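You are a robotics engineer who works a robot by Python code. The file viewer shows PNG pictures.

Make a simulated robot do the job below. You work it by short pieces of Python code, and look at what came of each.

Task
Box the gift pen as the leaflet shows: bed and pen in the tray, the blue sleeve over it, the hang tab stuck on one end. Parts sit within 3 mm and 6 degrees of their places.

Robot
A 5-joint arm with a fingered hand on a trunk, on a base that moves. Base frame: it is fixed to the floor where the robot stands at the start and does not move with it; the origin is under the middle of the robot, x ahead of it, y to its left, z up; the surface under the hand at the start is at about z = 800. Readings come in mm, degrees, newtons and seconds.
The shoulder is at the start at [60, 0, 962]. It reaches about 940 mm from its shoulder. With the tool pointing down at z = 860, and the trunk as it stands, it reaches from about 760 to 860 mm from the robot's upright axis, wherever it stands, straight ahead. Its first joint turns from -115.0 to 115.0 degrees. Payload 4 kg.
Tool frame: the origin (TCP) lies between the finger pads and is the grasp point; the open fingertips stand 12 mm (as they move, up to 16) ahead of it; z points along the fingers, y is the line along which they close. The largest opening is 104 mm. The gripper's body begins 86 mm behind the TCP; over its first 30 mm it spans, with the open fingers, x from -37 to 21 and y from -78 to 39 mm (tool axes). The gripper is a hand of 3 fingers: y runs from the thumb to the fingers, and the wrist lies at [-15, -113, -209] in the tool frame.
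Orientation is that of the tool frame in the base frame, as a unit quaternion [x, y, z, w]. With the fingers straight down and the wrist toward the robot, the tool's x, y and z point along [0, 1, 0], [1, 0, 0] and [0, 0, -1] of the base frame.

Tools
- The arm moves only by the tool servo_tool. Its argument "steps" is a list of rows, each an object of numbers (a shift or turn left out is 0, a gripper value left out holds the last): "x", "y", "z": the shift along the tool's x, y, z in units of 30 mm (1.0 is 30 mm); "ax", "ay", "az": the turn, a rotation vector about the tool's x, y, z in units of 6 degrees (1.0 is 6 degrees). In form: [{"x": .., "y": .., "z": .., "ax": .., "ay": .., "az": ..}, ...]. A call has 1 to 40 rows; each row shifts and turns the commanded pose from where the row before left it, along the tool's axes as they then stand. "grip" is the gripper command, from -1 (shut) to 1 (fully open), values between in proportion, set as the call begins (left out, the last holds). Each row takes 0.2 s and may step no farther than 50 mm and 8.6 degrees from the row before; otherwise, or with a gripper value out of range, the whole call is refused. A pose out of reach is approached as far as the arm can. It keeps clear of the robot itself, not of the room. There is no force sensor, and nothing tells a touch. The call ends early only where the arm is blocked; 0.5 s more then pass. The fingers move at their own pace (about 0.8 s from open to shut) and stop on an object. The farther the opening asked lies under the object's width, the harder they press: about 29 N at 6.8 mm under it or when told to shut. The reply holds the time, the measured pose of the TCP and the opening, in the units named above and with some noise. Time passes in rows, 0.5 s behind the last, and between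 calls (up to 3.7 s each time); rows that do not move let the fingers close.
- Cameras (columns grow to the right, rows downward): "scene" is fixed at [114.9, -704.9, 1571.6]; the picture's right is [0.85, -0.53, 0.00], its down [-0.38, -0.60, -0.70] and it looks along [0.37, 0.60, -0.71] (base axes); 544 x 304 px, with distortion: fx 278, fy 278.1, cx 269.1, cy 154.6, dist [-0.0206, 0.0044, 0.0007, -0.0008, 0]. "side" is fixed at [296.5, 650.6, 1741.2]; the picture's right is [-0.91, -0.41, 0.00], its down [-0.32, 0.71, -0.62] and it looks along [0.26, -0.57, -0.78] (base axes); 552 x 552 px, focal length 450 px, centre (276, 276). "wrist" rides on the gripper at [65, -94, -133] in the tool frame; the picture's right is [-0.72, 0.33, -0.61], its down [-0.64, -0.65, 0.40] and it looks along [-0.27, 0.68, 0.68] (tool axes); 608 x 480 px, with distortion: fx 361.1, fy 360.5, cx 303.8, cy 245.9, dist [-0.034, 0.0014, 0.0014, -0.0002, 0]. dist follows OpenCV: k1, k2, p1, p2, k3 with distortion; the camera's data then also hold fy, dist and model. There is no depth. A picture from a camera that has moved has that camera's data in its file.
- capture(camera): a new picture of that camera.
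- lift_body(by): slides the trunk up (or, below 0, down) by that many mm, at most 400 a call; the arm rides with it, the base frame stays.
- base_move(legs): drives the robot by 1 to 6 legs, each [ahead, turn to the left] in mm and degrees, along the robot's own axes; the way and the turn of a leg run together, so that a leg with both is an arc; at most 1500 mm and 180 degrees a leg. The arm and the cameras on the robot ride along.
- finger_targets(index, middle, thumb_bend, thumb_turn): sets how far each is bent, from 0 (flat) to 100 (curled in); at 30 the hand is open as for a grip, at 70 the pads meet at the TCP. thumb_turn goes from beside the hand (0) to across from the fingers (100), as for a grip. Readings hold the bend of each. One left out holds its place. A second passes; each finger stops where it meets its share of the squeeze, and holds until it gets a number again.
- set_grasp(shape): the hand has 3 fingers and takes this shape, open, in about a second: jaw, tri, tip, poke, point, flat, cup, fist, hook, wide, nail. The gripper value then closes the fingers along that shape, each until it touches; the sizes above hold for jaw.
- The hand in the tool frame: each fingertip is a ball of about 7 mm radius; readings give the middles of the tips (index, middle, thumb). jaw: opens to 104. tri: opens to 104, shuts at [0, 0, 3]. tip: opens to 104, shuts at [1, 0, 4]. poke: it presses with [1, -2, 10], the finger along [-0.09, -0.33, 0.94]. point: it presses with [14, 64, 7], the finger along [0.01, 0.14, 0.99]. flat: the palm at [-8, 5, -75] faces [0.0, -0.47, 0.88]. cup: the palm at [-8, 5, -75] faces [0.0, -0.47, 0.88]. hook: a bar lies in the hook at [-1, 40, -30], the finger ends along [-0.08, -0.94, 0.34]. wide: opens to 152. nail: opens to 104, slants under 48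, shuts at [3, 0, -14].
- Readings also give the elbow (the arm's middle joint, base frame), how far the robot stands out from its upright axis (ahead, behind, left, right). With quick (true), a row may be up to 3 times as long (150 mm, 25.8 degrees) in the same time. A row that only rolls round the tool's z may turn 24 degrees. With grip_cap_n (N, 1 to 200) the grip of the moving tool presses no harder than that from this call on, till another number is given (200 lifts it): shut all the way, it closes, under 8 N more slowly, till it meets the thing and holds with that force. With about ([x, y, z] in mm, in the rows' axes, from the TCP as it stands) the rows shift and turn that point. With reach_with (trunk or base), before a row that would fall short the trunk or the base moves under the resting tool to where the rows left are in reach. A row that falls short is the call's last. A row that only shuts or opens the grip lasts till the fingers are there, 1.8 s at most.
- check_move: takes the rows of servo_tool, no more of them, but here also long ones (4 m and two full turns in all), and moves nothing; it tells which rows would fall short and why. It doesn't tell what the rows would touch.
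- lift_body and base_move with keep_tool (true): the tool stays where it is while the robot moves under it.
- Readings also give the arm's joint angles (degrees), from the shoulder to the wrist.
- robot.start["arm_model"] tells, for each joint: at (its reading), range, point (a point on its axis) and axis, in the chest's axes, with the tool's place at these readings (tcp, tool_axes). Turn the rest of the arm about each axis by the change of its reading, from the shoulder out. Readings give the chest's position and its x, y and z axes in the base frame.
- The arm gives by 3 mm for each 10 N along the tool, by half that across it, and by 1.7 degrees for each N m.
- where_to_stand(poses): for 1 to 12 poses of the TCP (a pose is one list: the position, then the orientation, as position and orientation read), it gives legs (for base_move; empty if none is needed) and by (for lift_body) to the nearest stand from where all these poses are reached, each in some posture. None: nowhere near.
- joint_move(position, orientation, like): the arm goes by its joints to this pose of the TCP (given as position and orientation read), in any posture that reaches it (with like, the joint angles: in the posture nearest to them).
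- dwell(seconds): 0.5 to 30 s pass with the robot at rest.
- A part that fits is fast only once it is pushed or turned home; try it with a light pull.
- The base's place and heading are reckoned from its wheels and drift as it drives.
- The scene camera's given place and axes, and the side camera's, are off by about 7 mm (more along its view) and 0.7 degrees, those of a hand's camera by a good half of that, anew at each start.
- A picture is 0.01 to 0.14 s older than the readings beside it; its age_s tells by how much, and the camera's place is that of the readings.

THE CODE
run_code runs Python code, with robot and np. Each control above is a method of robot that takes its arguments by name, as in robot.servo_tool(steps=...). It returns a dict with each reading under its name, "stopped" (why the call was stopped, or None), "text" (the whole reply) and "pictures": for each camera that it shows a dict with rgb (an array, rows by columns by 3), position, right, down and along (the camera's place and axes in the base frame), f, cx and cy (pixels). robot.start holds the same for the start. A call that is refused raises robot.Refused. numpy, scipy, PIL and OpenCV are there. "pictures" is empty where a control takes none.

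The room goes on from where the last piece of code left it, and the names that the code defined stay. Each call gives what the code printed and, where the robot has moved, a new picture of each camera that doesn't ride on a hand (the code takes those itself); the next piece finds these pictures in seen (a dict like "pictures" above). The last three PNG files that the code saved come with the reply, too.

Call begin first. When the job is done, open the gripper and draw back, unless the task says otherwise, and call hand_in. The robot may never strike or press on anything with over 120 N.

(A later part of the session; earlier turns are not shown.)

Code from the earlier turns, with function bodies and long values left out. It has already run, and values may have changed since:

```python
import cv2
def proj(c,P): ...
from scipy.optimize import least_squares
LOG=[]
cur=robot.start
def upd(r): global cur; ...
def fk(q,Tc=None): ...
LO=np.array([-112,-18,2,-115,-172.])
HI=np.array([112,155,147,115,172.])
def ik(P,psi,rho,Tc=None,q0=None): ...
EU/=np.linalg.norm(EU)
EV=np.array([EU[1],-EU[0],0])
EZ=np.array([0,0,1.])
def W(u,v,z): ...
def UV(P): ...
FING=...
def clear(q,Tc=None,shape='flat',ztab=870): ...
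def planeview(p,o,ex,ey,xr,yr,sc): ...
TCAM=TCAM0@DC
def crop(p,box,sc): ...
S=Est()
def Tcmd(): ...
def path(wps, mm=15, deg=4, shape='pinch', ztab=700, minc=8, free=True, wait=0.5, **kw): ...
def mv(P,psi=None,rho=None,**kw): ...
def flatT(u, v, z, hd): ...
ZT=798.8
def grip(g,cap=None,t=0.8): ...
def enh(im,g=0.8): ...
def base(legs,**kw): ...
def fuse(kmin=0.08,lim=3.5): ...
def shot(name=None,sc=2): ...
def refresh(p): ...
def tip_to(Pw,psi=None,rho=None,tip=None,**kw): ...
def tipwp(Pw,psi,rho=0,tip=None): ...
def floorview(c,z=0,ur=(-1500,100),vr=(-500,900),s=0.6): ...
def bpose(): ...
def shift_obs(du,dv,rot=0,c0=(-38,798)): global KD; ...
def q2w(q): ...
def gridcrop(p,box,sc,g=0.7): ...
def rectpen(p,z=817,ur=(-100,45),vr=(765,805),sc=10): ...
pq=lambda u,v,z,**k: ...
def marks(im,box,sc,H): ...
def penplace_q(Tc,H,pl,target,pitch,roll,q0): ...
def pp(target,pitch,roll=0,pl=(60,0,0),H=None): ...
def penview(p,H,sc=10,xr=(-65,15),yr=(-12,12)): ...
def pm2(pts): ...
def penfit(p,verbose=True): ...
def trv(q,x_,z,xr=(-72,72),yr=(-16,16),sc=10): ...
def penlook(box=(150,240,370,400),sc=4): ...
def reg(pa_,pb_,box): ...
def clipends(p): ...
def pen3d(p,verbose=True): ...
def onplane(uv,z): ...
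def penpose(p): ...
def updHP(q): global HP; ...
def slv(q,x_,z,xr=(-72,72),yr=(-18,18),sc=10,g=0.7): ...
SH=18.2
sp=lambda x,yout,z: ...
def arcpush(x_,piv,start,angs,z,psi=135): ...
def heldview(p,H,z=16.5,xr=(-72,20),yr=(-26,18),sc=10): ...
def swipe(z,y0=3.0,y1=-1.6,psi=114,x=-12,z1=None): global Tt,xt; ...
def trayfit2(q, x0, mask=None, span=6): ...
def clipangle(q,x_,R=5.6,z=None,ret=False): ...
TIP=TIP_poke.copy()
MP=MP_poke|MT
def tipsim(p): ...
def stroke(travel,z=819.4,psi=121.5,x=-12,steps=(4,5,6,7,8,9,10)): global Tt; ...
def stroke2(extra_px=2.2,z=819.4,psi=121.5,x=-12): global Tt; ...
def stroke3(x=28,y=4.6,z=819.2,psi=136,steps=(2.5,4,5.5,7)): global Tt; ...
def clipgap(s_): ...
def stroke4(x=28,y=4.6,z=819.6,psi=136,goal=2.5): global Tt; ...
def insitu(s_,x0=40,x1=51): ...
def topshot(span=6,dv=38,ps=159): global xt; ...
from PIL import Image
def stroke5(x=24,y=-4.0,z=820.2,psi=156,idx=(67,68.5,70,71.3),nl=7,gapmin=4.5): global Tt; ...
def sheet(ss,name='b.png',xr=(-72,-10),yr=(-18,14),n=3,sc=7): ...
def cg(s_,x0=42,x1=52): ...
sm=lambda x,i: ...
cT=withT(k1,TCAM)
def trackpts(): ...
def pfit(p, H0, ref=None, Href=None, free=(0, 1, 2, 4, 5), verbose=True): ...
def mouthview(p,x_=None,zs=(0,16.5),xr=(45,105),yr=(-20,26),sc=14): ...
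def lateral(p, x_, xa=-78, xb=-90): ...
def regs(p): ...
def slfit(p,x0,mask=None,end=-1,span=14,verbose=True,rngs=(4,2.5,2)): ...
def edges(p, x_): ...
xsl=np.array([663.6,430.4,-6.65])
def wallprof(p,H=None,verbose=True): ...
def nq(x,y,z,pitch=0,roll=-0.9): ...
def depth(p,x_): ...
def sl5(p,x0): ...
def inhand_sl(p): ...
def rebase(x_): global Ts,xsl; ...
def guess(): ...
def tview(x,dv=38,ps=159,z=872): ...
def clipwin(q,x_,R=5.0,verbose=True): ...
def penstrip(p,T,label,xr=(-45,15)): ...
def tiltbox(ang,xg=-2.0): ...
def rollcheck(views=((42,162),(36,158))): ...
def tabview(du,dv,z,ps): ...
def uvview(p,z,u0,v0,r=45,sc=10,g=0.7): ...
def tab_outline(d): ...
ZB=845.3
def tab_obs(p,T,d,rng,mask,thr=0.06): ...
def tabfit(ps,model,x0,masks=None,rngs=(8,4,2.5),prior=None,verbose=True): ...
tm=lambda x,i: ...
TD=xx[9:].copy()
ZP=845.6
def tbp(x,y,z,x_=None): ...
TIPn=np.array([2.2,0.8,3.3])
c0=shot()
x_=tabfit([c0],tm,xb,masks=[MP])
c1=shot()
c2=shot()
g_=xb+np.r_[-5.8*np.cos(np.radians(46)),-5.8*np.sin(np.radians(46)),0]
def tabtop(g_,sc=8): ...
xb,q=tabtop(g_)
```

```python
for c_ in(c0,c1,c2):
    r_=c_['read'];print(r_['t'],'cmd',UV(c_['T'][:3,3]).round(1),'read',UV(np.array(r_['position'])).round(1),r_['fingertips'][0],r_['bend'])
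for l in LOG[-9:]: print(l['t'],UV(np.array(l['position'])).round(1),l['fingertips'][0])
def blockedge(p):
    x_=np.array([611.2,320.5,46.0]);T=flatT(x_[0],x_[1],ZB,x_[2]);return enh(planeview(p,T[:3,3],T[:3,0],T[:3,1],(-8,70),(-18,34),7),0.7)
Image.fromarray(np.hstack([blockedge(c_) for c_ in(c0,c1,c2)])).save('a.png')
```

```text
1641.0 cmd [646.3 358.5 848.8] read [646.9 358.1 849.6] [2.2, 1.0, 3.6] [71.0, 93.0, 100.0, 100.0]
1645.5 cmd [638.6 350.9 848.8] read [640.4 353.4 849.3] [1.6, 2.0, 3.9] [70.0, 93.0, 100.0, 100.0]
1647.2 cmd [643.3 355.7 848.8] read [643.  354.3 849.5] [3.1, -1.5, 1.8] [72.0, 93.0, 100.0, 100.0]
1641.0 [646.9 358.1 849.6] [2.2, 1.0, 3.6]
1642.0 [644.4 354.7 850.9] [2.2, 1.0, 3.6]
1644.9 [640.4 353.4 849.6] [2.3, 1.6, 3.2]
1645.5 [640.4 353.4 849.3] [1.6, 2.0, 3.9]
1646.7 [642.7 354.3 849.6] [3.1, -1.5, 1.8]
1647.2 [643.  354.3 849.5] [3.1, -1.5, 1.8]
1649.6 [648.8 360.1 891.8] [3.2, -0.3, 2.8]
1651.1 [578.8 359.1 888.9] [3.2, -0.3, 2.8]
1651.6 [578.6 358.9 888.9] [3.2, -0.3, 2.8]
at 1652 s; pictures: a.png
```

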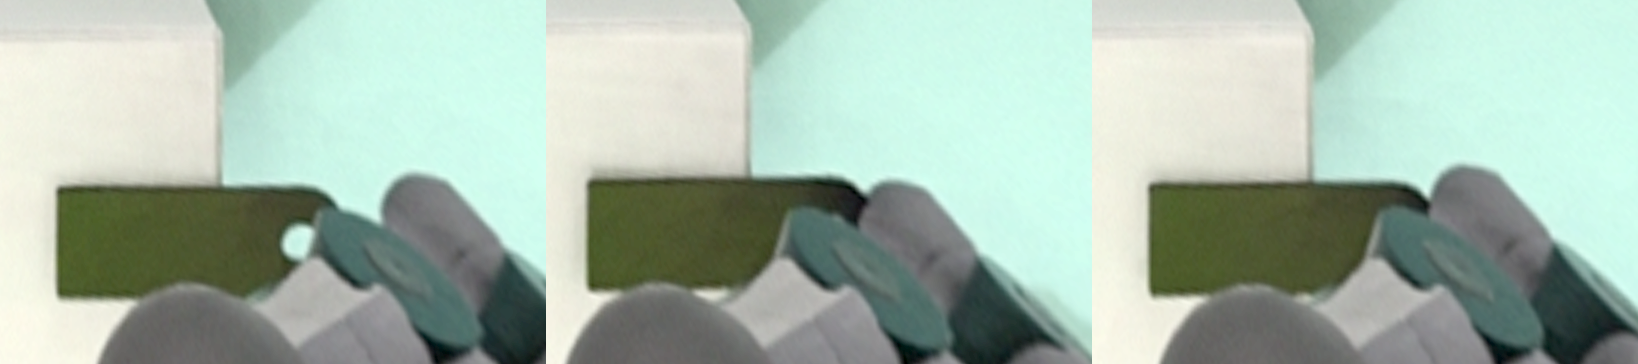

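```python
xb=np.array([610.9,321.0,46.0])
def chest_at(du):
    T=S.Tc.copy();T[:3,3]+=du*S.Tc[:3,0];return T
PT_=np.array([0.5,-0.7,3.5])
def pinch_q(target,hd,tilt=0.0,Tc=None,g=(122,55),pt=None):
    # closing axis across a thing of heading hd; tilt>0: finger side lower
    Tc=S.Tc if Tc is None else Tc;pt=PT_ if pt is None else pt;h=np.radians(hd+90);t=np.radians(tilt);yd=np.cos(t)*(np.cos(h)*EU+np.sin(h)*EV)-np.sin(t)*EZ
    res=lambda q:np.r_[(fk(q,Tc)@np.r_[pt,1])[:3]-target,200*(fk(q,Tc)[:3,1]-yd)]
    o=least_squares(res,ik(np.array(target),g[0],g[1],Tc)[0]);q=o.x;T=fk(q,Tc)
    return q,T,np.degrees(np.arcsin(T[2,0])),o.cost
print(bpose(),LO,HI)
for du in(130,):
    for hd,tl in((46,0),(41,0),(36,0),(46,5),(41,5),(38,4)):
        q,T,ln,c=pinch_q(tbp(36.5,0,ZB),hd,tl,chest_at(du));print(du,hd,tl,'q',q.round(1),'psi %.1f lean %.1f cost %.3f'%(q[1:4].sum(),ln,c),'cam',UV((T@TCAM)[:3,3]).round(),{k:round(v) for k,v in clear(q,chest_at(du),'tip',ZT).items()})
print(FING['tip'],FING['pen'])
```

```text
[ 433.41 -144.89   -1.29] [-112.  -18.    2. -115. -172.] [112. 155. 147. 115. 172.]
130 46 0 q [ 94.8  19.7 140.3 -35.   58.2] psi 124.9 lean 44.2 cost 0.000 cam [670. 246. 992.] {'l2': 313, 'l1': 201, 'wallb': 487, 'walll': 169, 'press': 521, 'table': 37}
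130 41 0 q [ 94.6  17.5 137.  -24.3  50.3] psi 130.3 lean 35.9 cost 0.000 cam [677. 257. 998.] {'l2': 312, 'l1': 200, 'wallb': 486, 'walll': 162, 'press': 525, 'table': 37}
130 36 0 q [ 94.4  16.7 134.2 -16.8  43.2] psi 134.1 lean 29.4 cost 0.000 cam [ 683.  264. 1000.] {'l2': 312, 'l1': 199, 'wallb': 483, 'walll': 156, 'press': 530, 'table': 37}
130 46 5 q [ 94.8  17.5 136.8 -22.2  57.9] psi 132.0 lean 39.0 cost 0.000 cam [ 669.  264. 1004.] {'l2': 309, 'l1': 201, 'wallb': 487, 'walll': 169, 'press': 521, 'table': 37}
130 41 5 q [ 94.6  16.6 133.2 -13.   50. ] psi 136.8 lean 31.7 cost 0.000 cam [ 676.  275. 1007.] {'l2': 308, 'l1': 200, 'wallb': 485, 'walll': 162, 'press': 525, 'table': 37}
130 38 4 q [ 94.5  16.5 132.2 -11.1  45.8] psi 137.6 lean 28.9 cost 0.000 cam [ 680.  275. 1006.] {'l2': 309, 'l1': 199, 'wallb': 483, 'walll': 159, 'press': 528, 'table': 37}
[((0, 28, -65), 20), ((1, 28, -35), 12), ((1, 23, -15), 10), ((0.5, 18, 3.5), 8), ((-9, 2, -33), 10), ((0, -35, -60), 28), ((0, -30, -25), 13), ((-0.5, -20, 3.5), 9)] [((0, 28, -65), 20), ((1, 28, -35), 12), ((1, 23, -15), 10), ((0.5, 18, 3.5), 8), ((-9, 2, -33), 10), ((0, -35, -60), 28), ((0, -30, -25), 13), ((-0.5, -20, 3.5), 9), ((np.float64(-49.865898353809186), np.float64(-0.6678689347042547), np.float64(-31.521265010041084)), 6), ((np.float64(-25.257875483383906), np.float64(-0.650284225119639), np.float64(-14.36186813291815)), 6), ((np.float64(23.958170257466655), np.float64(-0.6151148059504075), np.float64(19.956925621327716)), 6), ((np.float64(48.566193127891935), np.float64(-0.5975300963657918), np.float64(37.11632249845065)), 6)]
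at 1652 s; pictures: none, as the robot has not moved
```

```python
print(xsl);rebase(xsl)
mv(W(520,440,890),140,0,shape='poke',wait=0)
tip_to(sp(-55,27,ZT+40),135,0,tip=TIP,shape='poke',wait=0)
path([tipwp(sp(-55,25,ZT+10.5),135,0,TIP)],mm=5,shape='poke')
wp=arcpush(xsl,28,(-55,20.3),np.arange(0,21,2.5),ZT+10.5);path(wp,mm=2,shape='poke',wait=0.5)
Pn=UV(S.P);path([(W(Pn[0]-2,Pn[1]+7,Pn[2]+3),135,0),(W(Pn[0]-2,Pn[1]+9,870),140,0)],mm=5,shape='poke',wait=0)
Tn=flatT(xsl[0],xsl[1],0,xsl[2]);pv_=UV((Tn@[28,0,0,1])[:3]);h=np.radians(xsl[2]+20);g_=np.r_[pv_[0]-28*np.cos(h),pv_[1]-28*np.sin(h),xsl[2]+20];rebase(g_)
q=tview(-15,30,155,872);Image.fromarray(slv(q,g_,ZT+SH,xr=(-80,80),yr=(-25,25),sc=8)).save('b.png')
xx_=slfit(q,g_,mask=MP,end=1,span=8,rngs=(12,6,3,2));rebase(xx_)
```

```text
[544.24 445.17  -3.66]
sleeve [543.08 428.15   9.46]
at 1666 s; pictures: scene, side, b.png
```

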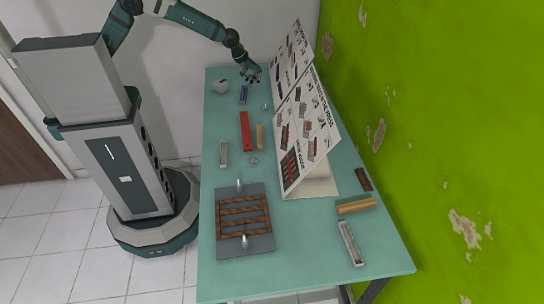

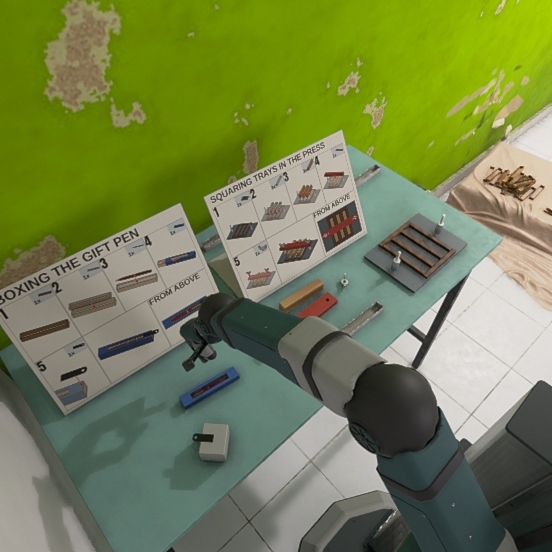

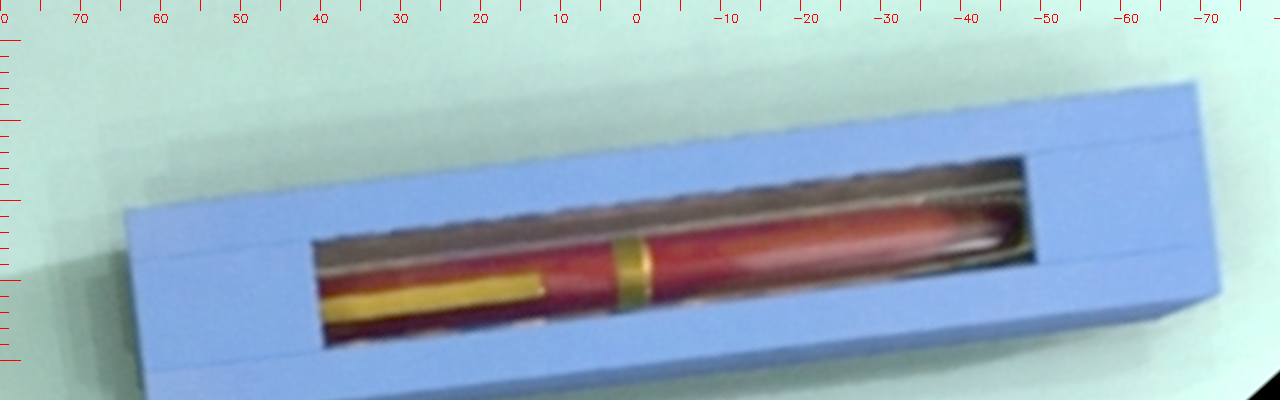

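```python
mv(W(500,370,930),140,0,shape='poke',wait=0)
base([[130,0]])
for i in range(3): upd(robot.dwell(seconds=0.5));fuse()
print(cur['stands out'])
xb2,q=tabtop(xb)
mv(W(610,355,930),140,0,shape='poke',wait=0)
upd(robot.set_grasp(shape='flat'));upd(robot.set_grasp(shape='tip'));grip(-0.45,cap=12)
xb=xb2.copy()
q_,T_,ln,c=pinch_q(tbp(48,0,885),43);print(q_.round(1),ln,c)
path([q2w(q_)],mm=10,deg=4,shape='tip');d0=shot('b.png')
```

```text
base [88.8, 578.8, 68.1] uv [ 565.69 -151.29] hd from +u 1.79 chest [90.2, 576.7, 1000.2] shoulder [ 624.31 -150.91 1000.18]
[286.0, 286.0, 326.0, 557.0]
tab [609.7  321.43  43.51] n 22 med 0.31
grip -0.45 gap 28.4 [[-0.5, 20.1, 4.3], [-8.5, -4.3, -47.0], [-0.7, -22.3, 2.1]] [59.0, 93.0, 59.0, 100.0]
[ 93.9  12.4 137.3 -22.3  54.9] 40.54731466125436 3.429220565289015e-26
at 1684 s; pictures: scene, side, a.png, b.png
```

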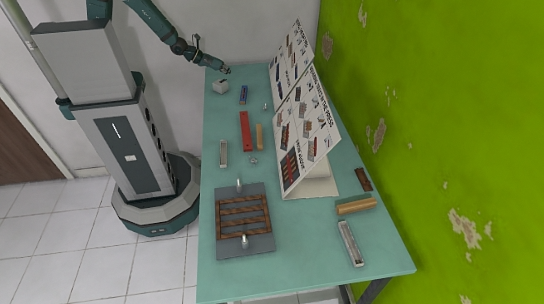

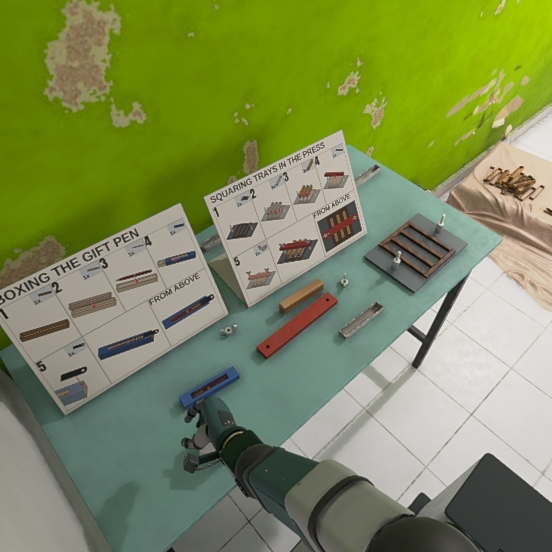

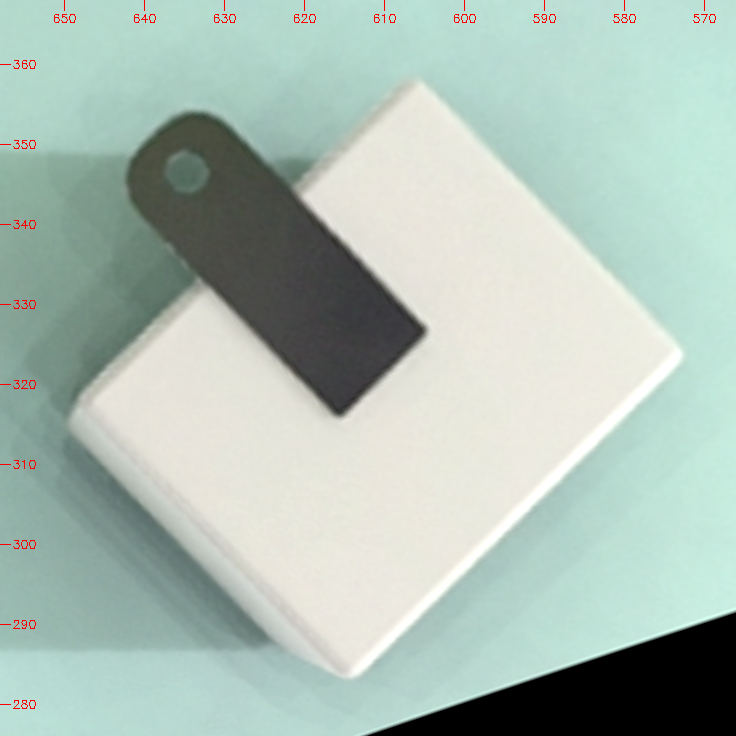

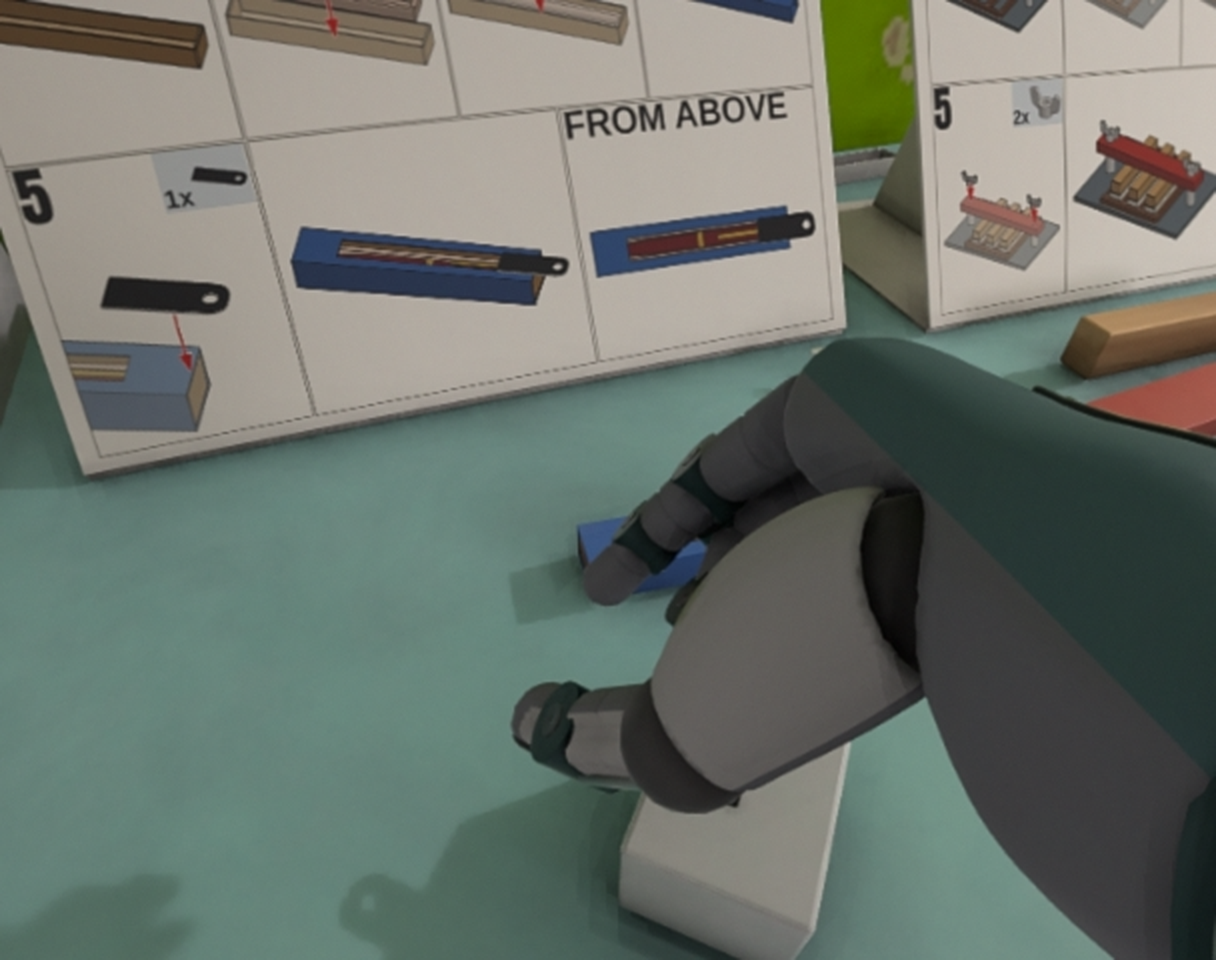

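```python
xb=tabfit([q],tm,[609.9,321.2,47],masks=[MP],rngs=(5,3,2))
MTo=pm2([(575,585),(600,540),(690,430),(800,365),(840,330),(1216,430),(1216,960),(1100,960),(950,790),(915,710),(750,800),(700,820),(640,805),(590,800),(505,740),(510,685),(560,672),(640,676),(660,610),(600,615)])
PS0,RH0=S.psi,S.rho;ds=[]
for x,y,z in((5,0,905),(-8,22,885),(5,-25,880),(14,0,872),(25,12,868)):
    path([tipwp(tbp(x,y,z),PS0,RH0,PT_)],mm=8,shape='tip');ds.append(shot());print(UV(np.array(ds[-1]['position'])).round(),proj(ds[-1],[tbp(0,0,ZB),tbp(42,0,ZB)]).round().tolist())
Image.fromarray(np.vstack([np.hstack([enh(crop(d_,(130,240,400,480),2)) for d_ in ds[:3]]),np.hstack([enh(crop(d_,(130,240,400,480),2)) for d_ in (ds[3],ds[4],ds[4])])])).save('a.png')
```

```text
tab [610.03 321.07  45.92] n 57 med 0.08
[ 655.  231. 1055.] [[300.0, 381.0], [237.0, 360.0]]
[ 635.  239. 1035.] [[265.0, 395.0], [194.0, 374.0]]
[ 669.  212. 1030.] [[315.0, 325.0], [252.0, 305.0]]
[ 660.  236. 1022.] [[315.0, 358.0], [244.0, 335.0]]
[ 659.  252. 1018.] [[329.0, 381.0], [252.0, 355.0]]
at 1693 s; pictures: scene, side, a.png
```

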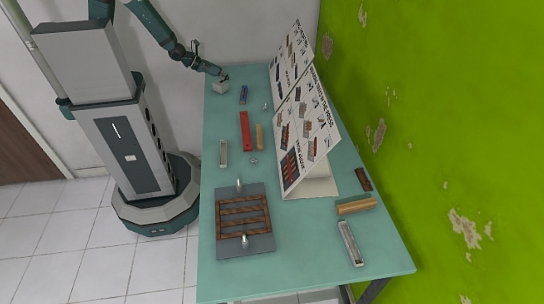

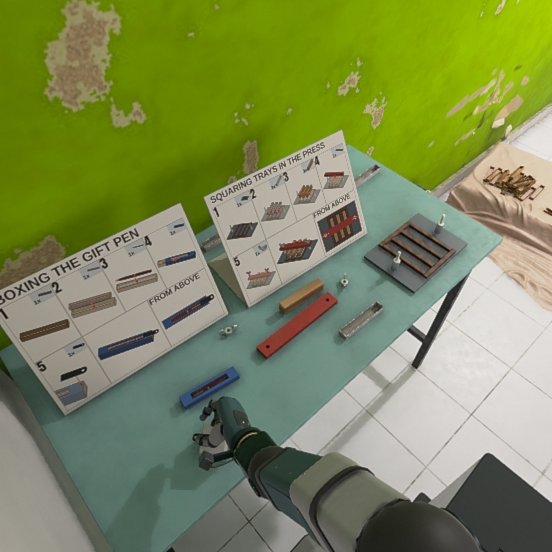

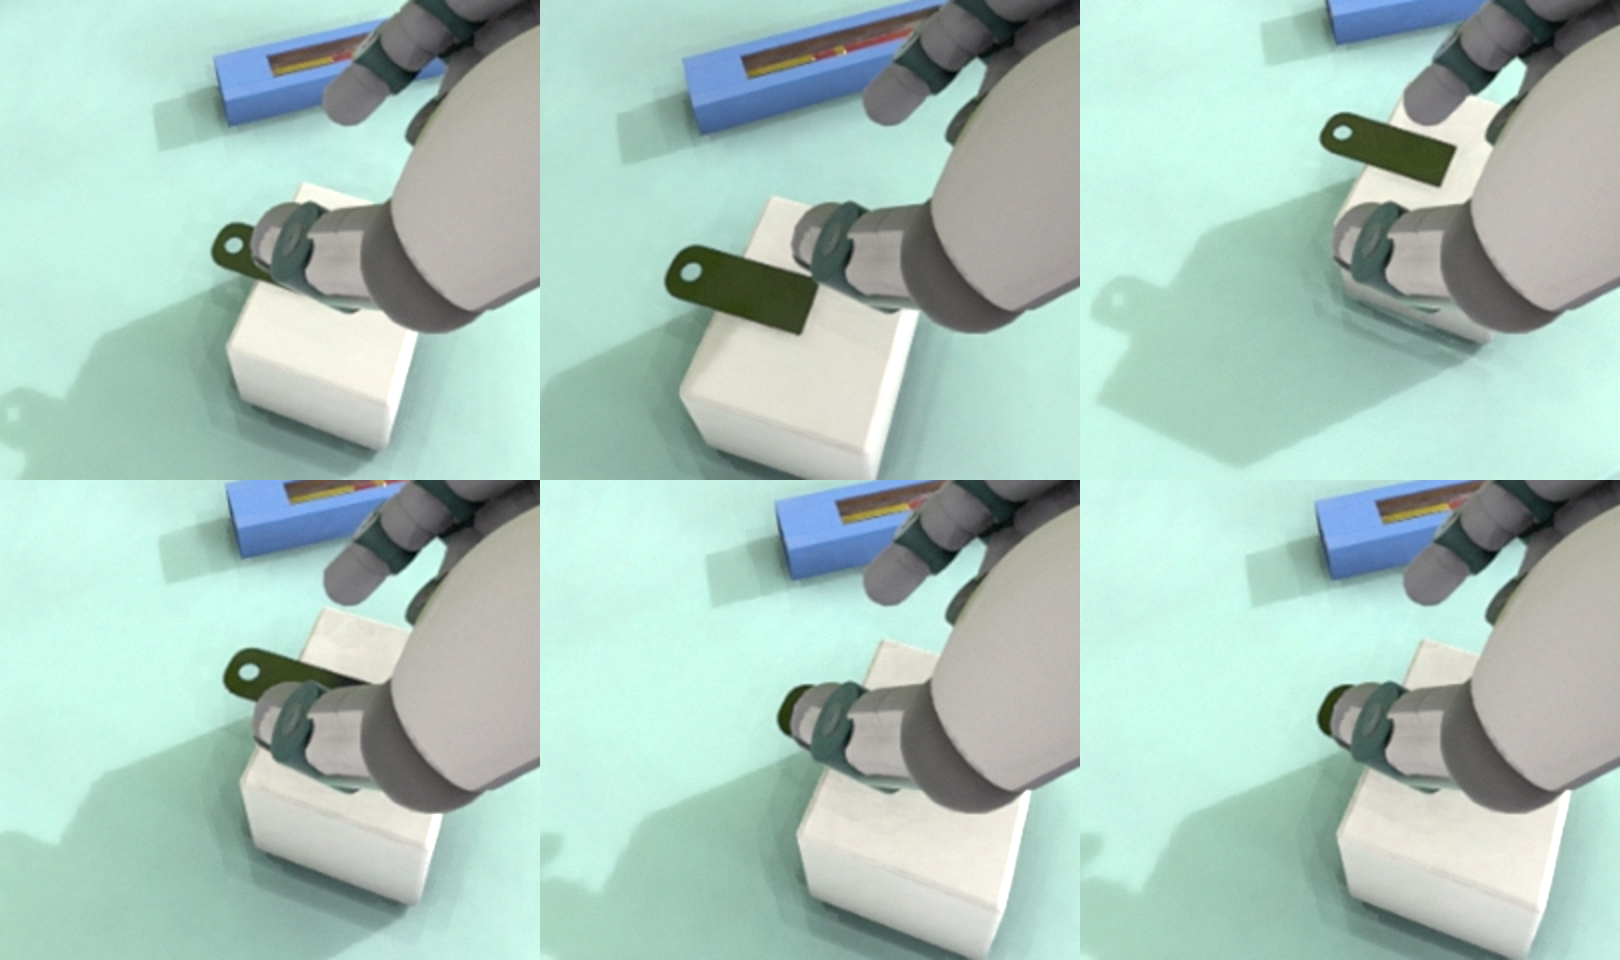

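```python
dd=[refresh(d_) for d_ in ds[:4]]
for d_ in dd[1:]: tabfit([d_],tm,xb,masks=[MTo],rngs=(7,4,2.5))
for d_ in dd[1:3]: tabfit([d_],lambda x,i:(flatT(x[0],x[1],x[3],x[2]),TD),np.r_[xb,ZB],masks=[MTo],rngs=(7,4,2.5))
tabfit(dd,lambda x,i:(flatT(x[0],x[1],x[3],x[2]),TD),np.r_[xb,ZB],masks=[MTo]*4,rngs=(7,5,4))
ft=np.array([l['fingertips'] for l in LOG[-12:] if l['shape']=='tip']);print(np.unique(ft.reshape(len(ft),-1),axis=0))
for l in LOG[-400:]:
    pass
al=np.array([np.r_[l['finger_gap'],l['fingertips'][0],l['fingertips'][2]] for l in LOG if l.get('shape')=='tip' and l['finger_gap']<30]);al=np.unique(al,axis=0)
for lo,hi in((0,3),(5,12),(12,22),(22,30)):
    m=(al[:,0]>=lo)&(al[:,0]<hi)
    if m.any(): print(lo,hi,m.sum(),al[m].mean(0).round(1))
```

```text
tab [609.63 321.42  46.17] n 52 med 0.11
tab [609.94 322.21  46.03] n 52 med 0.15
tab [609.65 323.17  45.3 ] n 30 med 0.08
tab [609.66 321.1   46.18 845.91] n 52 med 0.07
tab [610.22 321.41  46.04 846.5 ] n 52 med 0.1
tab [610.06 321.21  46.12 846.52] n 150 med 0.27
[[ -0.5  20.1   4.3  -8.5  -4.3 -47.   -0.7 -22.3   2.1]]
5 12 8 [  7.3   0.9   9.4   4.2   0.3 -11.6   3.1]
12 22 2 [ 12.8   1.   13.    4.    0.4 -15.4   3.1]
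22 30 5 [ 25.9   0.2  18.5   3.7  -0.2 -20.3   2.8]
at 1693 s; pictures: none, as the robot has not moved
```

```python
xb=np.array([609.9,321.6,46.1]);ZB=845.7
def pw(x,y,z,hd=44.5,tl=1.5,x_=None): return q2w(pinch_q(tbp(x,y,z,x_),hd,tl,g=(S.psi,S.rho))[0])
path([pw(30,5,875),pw(50,0,868)],mm=6,shape='tip',wait=0);path([pw(50,0,852)],mm=3,shape='tip');e0=shot()
def fingers_moved(a,b): return reg(a,b,(290,275,318,305))[:2],reg(a,b,(254,340,290,385))[:2]
def show_tab(p,x_=None,z=None,box=(230,260,350,400),sc=6):
    x_=xb if x_ is None else x_;T=flatT(x_[0],x_[1],ZB if z is None else z,x_[2]);im=enh(crop(p,box,sc),0.6).copy();P=tab_outline(TD)[0]
    for u in (proj(p,P@T[:3,:3].T+T[:3,3])+.5-box[:2])*sc-.5: cv2.circle(im,(int(round(u[0])),int(round(u[1]))),2,(255,0,0),-1)
    return im
es=[e0]
for x,z in((48,ZB),(42,ZB)):
    path([pw(x,0,z)],mm=1.5,shape='tip',free=False);es.append(shot());print(x,S.e.round(1),cur['fingertips'][::2],fingers_moved(e0,es[-1]))
Image.fromarray(np.hstack([show_tab(e_,sc=5) for e_ in es])).save('a.png')
```

```text
48 [ 0.1  0.4 -0.4] [[-0.5, 20.1, 4.3], [-0.7, -22.3, 2.1]] (array([0.  , 0.25]), array([0., 0.]))
42 [ 0.2 -0.9  0.2] [[-0.5, 20.1, 4.3], [-0.7, -22.3, 2.1]] (array([0.  , 0.25]), array([0., 0.]))
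at 1700 s; pictures: scene, side, a.png
```

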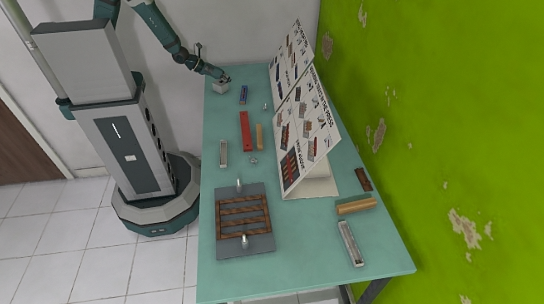

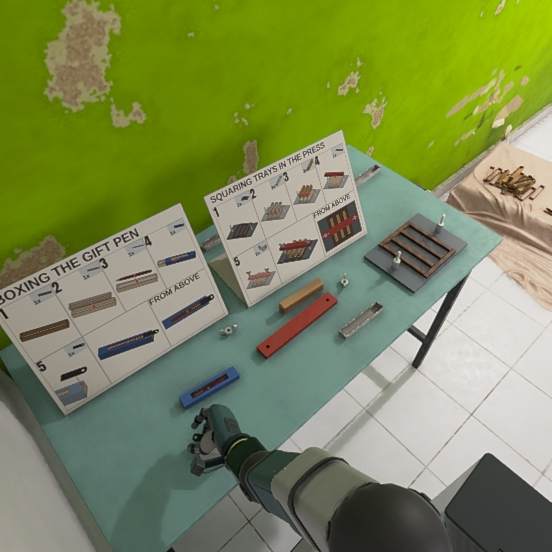

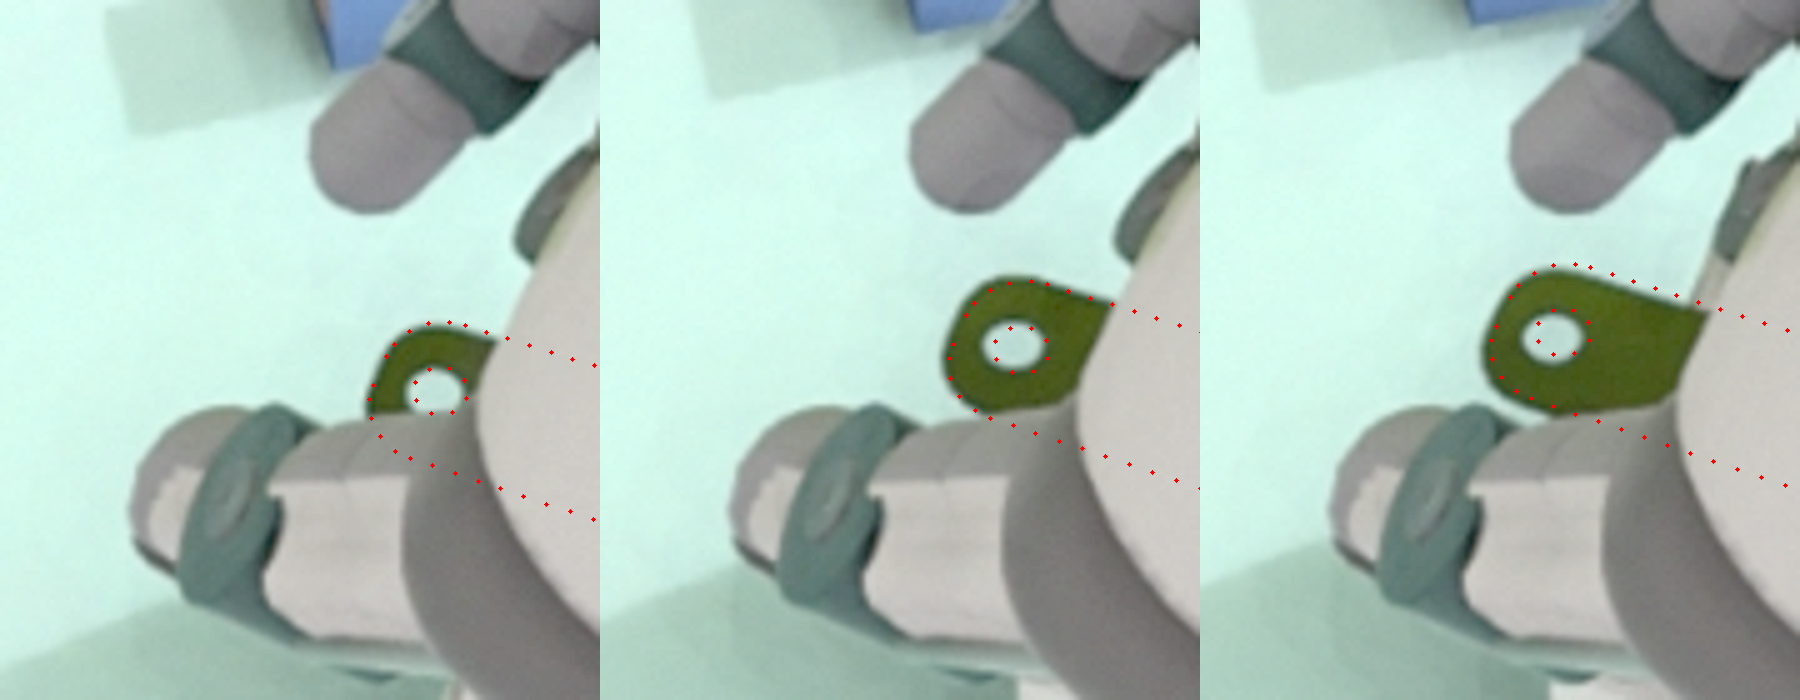

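```python
es=[es[-1]]
for x in(39.5,37.3):
    path([pw(x,0,ZB)],mm=1,shape='tip',free=False);es.append(shot());print(x,S.e.round(1),cur['fingertips'],fingers_moved(e0,es[-1]))
Image.fromarray(np.hstack([show_tab(e_,sc=4,box=(240,250,380,420)) for e_ in es])).save('a.png')
Image.fromarray(np.hstack([enh(crop(e_,(320,265,370,335),10),0.5) for e_ in [e0]+es[1:]])).save('b.png')
for e_ in es: x_=tabfit([e_],tm,xb,masks=[MTo],rngs=(4,2.5),prior=lambda x:np.array([2*(x[2]-46.1)]));print((np.linalg.inv(flatT(x_[0],x_[1],ZB,x_[2]))@e_['T']@np.r_[PT_,1]).round(2))
```

```text
39.5 [-0.7 -1.1 -0. ] [[-0.5, 20.1, 4.3], [-8.5, -4.3, -47.0], [-0.7, -22.3, 2.1]] (array([0.12, 0.25]), array([0., 0.]))
37.3 [ 0.5 -1.7 -0.4] [[-0.5, 20.1, 4.3], [-8.5, -4.3, -47.0], [-0.7, -22.3, 2.1]] (array([0.12, 0.25]), array([0., 0.]))
tab [611.07 321.58  46.08] n 22 med 0.07
[41.2  -0.87  0.    1.  ]
tab [611.36 322.46  46.07] n 23 med 0.08
[37.87 -0.48  0.    1.  ]
tab [610.69 321.23  46.04] n 25 med 0.11
[37.02 -0.86  0.    1.  ]
at 1703 s; pictures: scene, side, a.png, b.png
```

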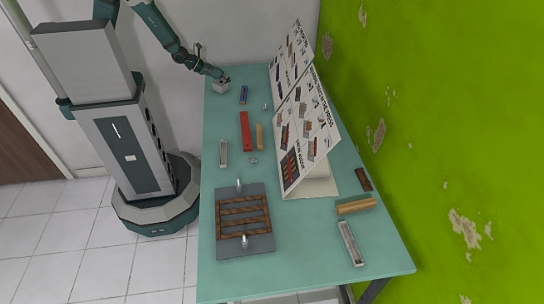

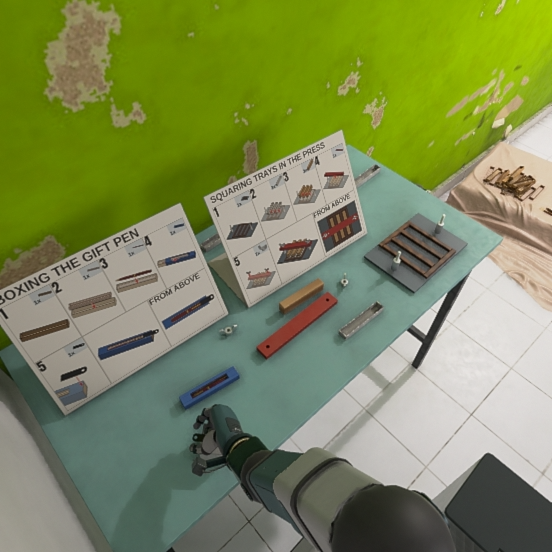

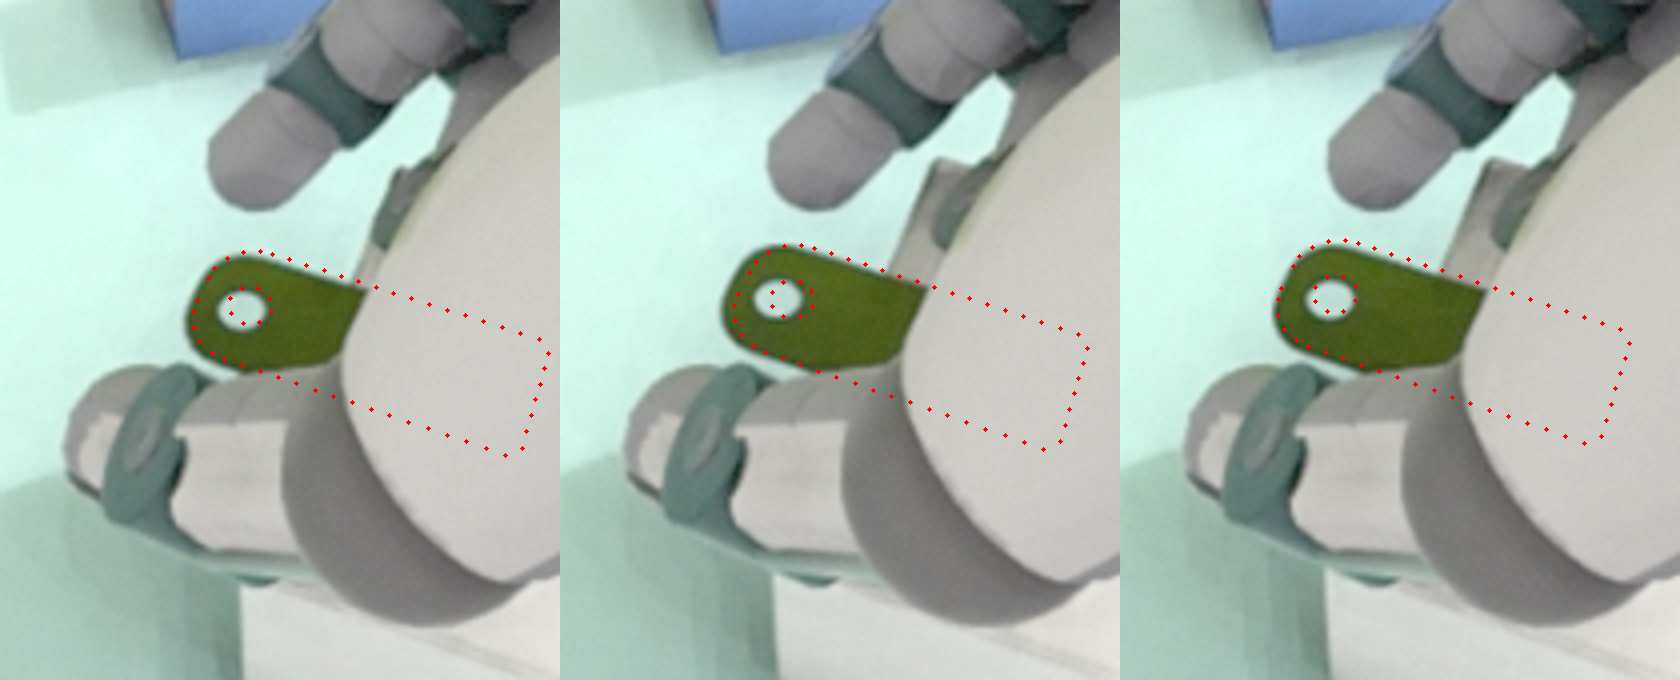

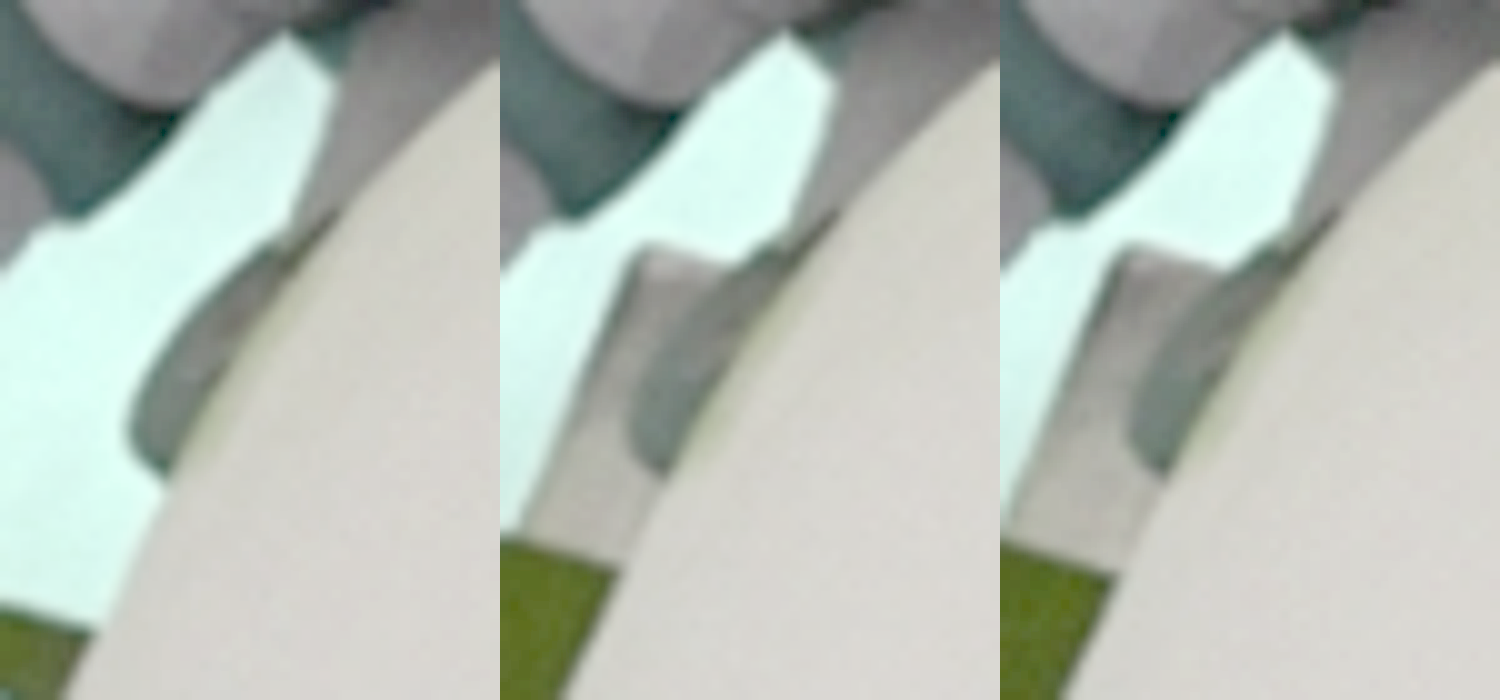

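```python
path([pw(36.4,-0.4,ZB)],mm=0.6,shape='tip',free=False);f0=shot()
grip(-0.6,cap=12,t=0.6);grip(-1,cap=4,t=2.5);f1=shot()
MTc=pm2([(560,600),(590,545),(690,430),(800,365),(840,330),(1216,430),(1216,960),(1100,960),(950,790),(915,710),(750,800),(700,820),(640,805),(590,790),(515,725),(520,665),(565,652),(650,660),(668,610),(600,632),(570,625)])
im=show_tab(f1,sc=7,box=(240,260,360,390))
for pl,r0 in ((cur['fingertips'][0],7),(cur['fingertips'][2],8)):
    u=proj(cT,[pl])[0];rr_=r0*361/np.linalg.norm(np.array(pl)-cT['position']);cv2.circle(im,(int((u[0]+.5-240)*7),int((u[1]+.5-260)*7)),int(rr_*7),(0,0,255),1)
Image.fromarray(np.hstack([show_tab(f0,sc=7,box=(240,260,360,390)),im])).save('a.png')
for e_,mk in((f0,MTo),(f1,MTc)): x_=tabfit([e_],tm,xb,masks=[mk],rngs=(3,2),prior=lambda x:np.array([2*(x[2]-46.1)]));print((np.linalg.inv(flatT(x_[0],x_[1],ZB,x_[2]))@e_['T']@np.r_[PT_,1]).round(2))
Tb_=flatT(x_[0],x_[1],ZB,x_[2]);print([(np.linalg.inv(Tb_)@f1['T']@np.r_[cur['fingertips'][i],1]).round(1) for i in(0,2)])
```

```text
grip -0.6 gap 20.6 [[0.2, 17.4, 3.4], [-8.5, -4.3, -47.0], [0.4, -17.7, 2.3]] [61.0, 93.0, 62.0, 100.0]
grip -1 gap 0.3 [[2.0, 2.0, 3.3], [-8.8, -3.9, -55.2], [-0.4, -4.2, 2.1]] [71.0, 98.0, 71.0, 100.0]
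tab [610.13 321.33  46.04] n 26 med 0.13
[36.43  0.01  0.    1.  ]
Traceback (most recent call last):
  File "code249", line 8, in <module>
    for e_,mk in((f0,MTo),(f1,MTc)): x_=tabfit([e_],tm,xb,masks=[mk],rngs=(3,2),prior=lambda x:np.array([2*(x[2]-46.1)]));print((np.linalg.inv(flatT(x_[0],x_[1],ZB,x_[2]))@e_['T']@np.r_[PT_,1]).round(2))
                                        ~~~~~~^^^^^^^^^^^^^^^^^^^^^^^^^^^^^^^^^^^^^^^^^^^^^^^^^^^^^^^^^^^^^^^^^^^^^^^^^^^
  File "code237", line 31, in tabfit
    o=least_squares(res,x,loss='cauchy',f_scale=0.5);x=o.x
  File "code237", line 29, in res
    T,d=model(x,i);P=tab_outline(d)[0][o[0]];r.append(((proj(p,P@T[:3,:3].T+T[:3,3])-o[1])*o[2]).sum(1))
                                       ~^^^
IndexError: list index out of range
at 1709 s; pictures: scene, side, a.png
```

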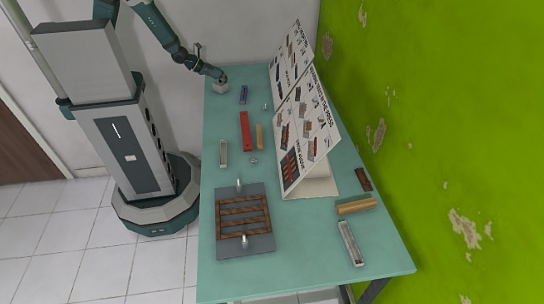

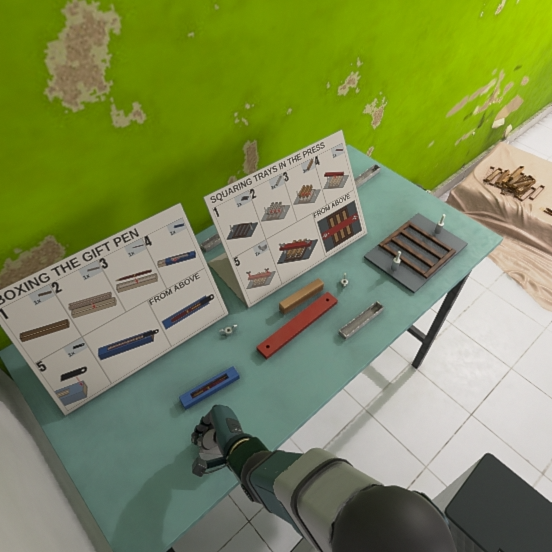

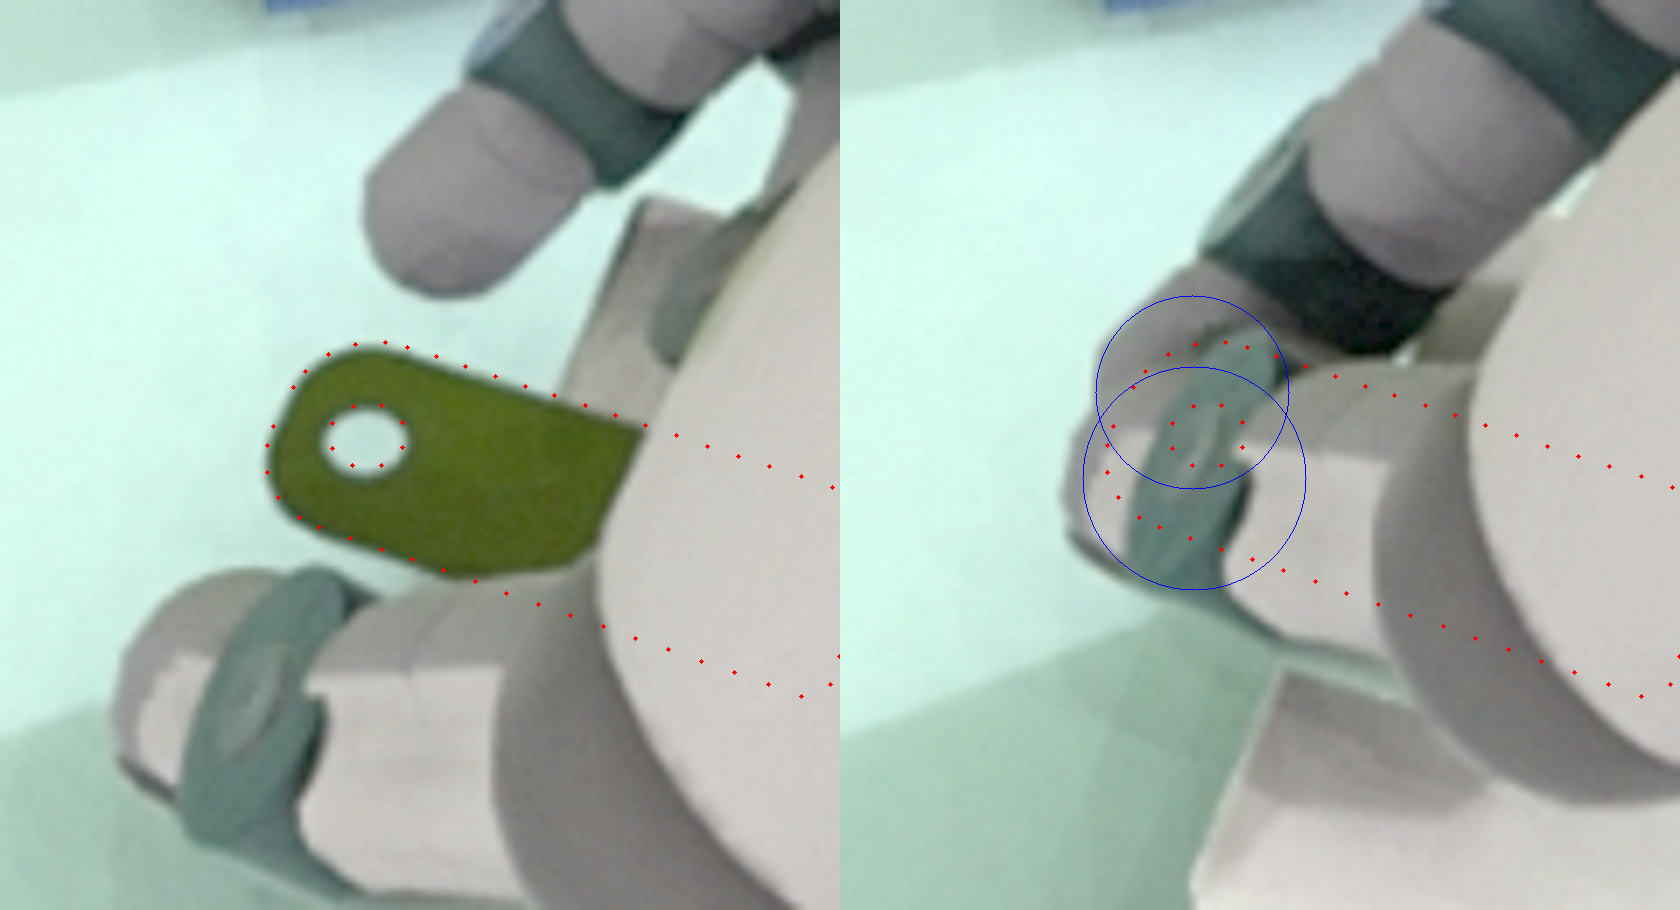

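```python
p=shot('a.png')
Image.fromarray(gridcrop(seen['side'],(100,350,300,552),5,0.9)).save('b.png')
Image.fromarray(gridcrop(seen['scene'],(180,55,290,135),10,0.9)).save('c.png')
for l in LOG[-5:]: print(l['t'],UV(np.array(l['position'])).round(1),l['fingertips'],l['finger_gap'],l['bend'])
print(cur['text'])
```

```text
1703.8 [633.8 347.4 846.9] [[-0.5, 20.1, 4.3], [-8.5, -4.3, -47.0], [-0.7, -22.3, 2.1]] 28.4 [59.0, 93.0, 59.0, 100.0]
1705.1 [633.8 347.4 846.9] [[0.7, 16.8, 4.1], [-8.5, -4.3, -47.0], [0.4, -17.7, 2.3]] 20.2 [62.0, 93.0, 62.0, 100.0]
1705.7 [633.8 347.4 846.9] [[0.2, 17.4, 3.4], [-8.5, -4.3, -47.0], [0.4, -17.7, 2.3]] 20.6 [61.0, 93.0, 62.0, 100.0]
1706.8 [633.8 347.4 846.9] [[0.5, 6.6, 3.3], [-9.0, -4.6, -49.9], [1.1, -8.1, 2.4]] 9.6 [71.0, 95.0, 65.0, 100.0]
1709.3 [633.8 347.4 846.9] [[2.0, 2.0, 3.3], [-8.8, -3.9, -55.2], [-0.4, -4.2, 2.1]] 0.3 [71.0, 98.0, 71.0, 100.0]
t: 1709.3
position: [572.8, 440.8, 846.9]
orientation: [0.924, 0.171, 0.334, -0.078]
finger_gap: 0.3
shape: tip
bend: [71.0, 98.0, 71.0, 100.0]
fingertips: [[2.0, 2.0, 3.3], [-8.8, -3.9, -55.2], [-0.4, -4.2, 2.1]]
joint angles: [95.0, 18.2, 0.0, 138.1, 0.0, -27.3, 55.8]
elbow: [238.2, 569.1, 1312.4]
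trunk travel left (down, up): [-513.0, 477.0]
robot x, y, heading: [88.8, 578.8, 68.1]
stands out: [286.0, 286.0, 326.0, 514.0]
chest position: [90.0, 576.3, 1000.2]
chest axes: [[0.3751, 0.927, 0.0], [-0.927, 0.3751, 0.0], [0.0, 0.0, 1.0]]
at 1709 s; pictures: a.png, b.png, c.png
```

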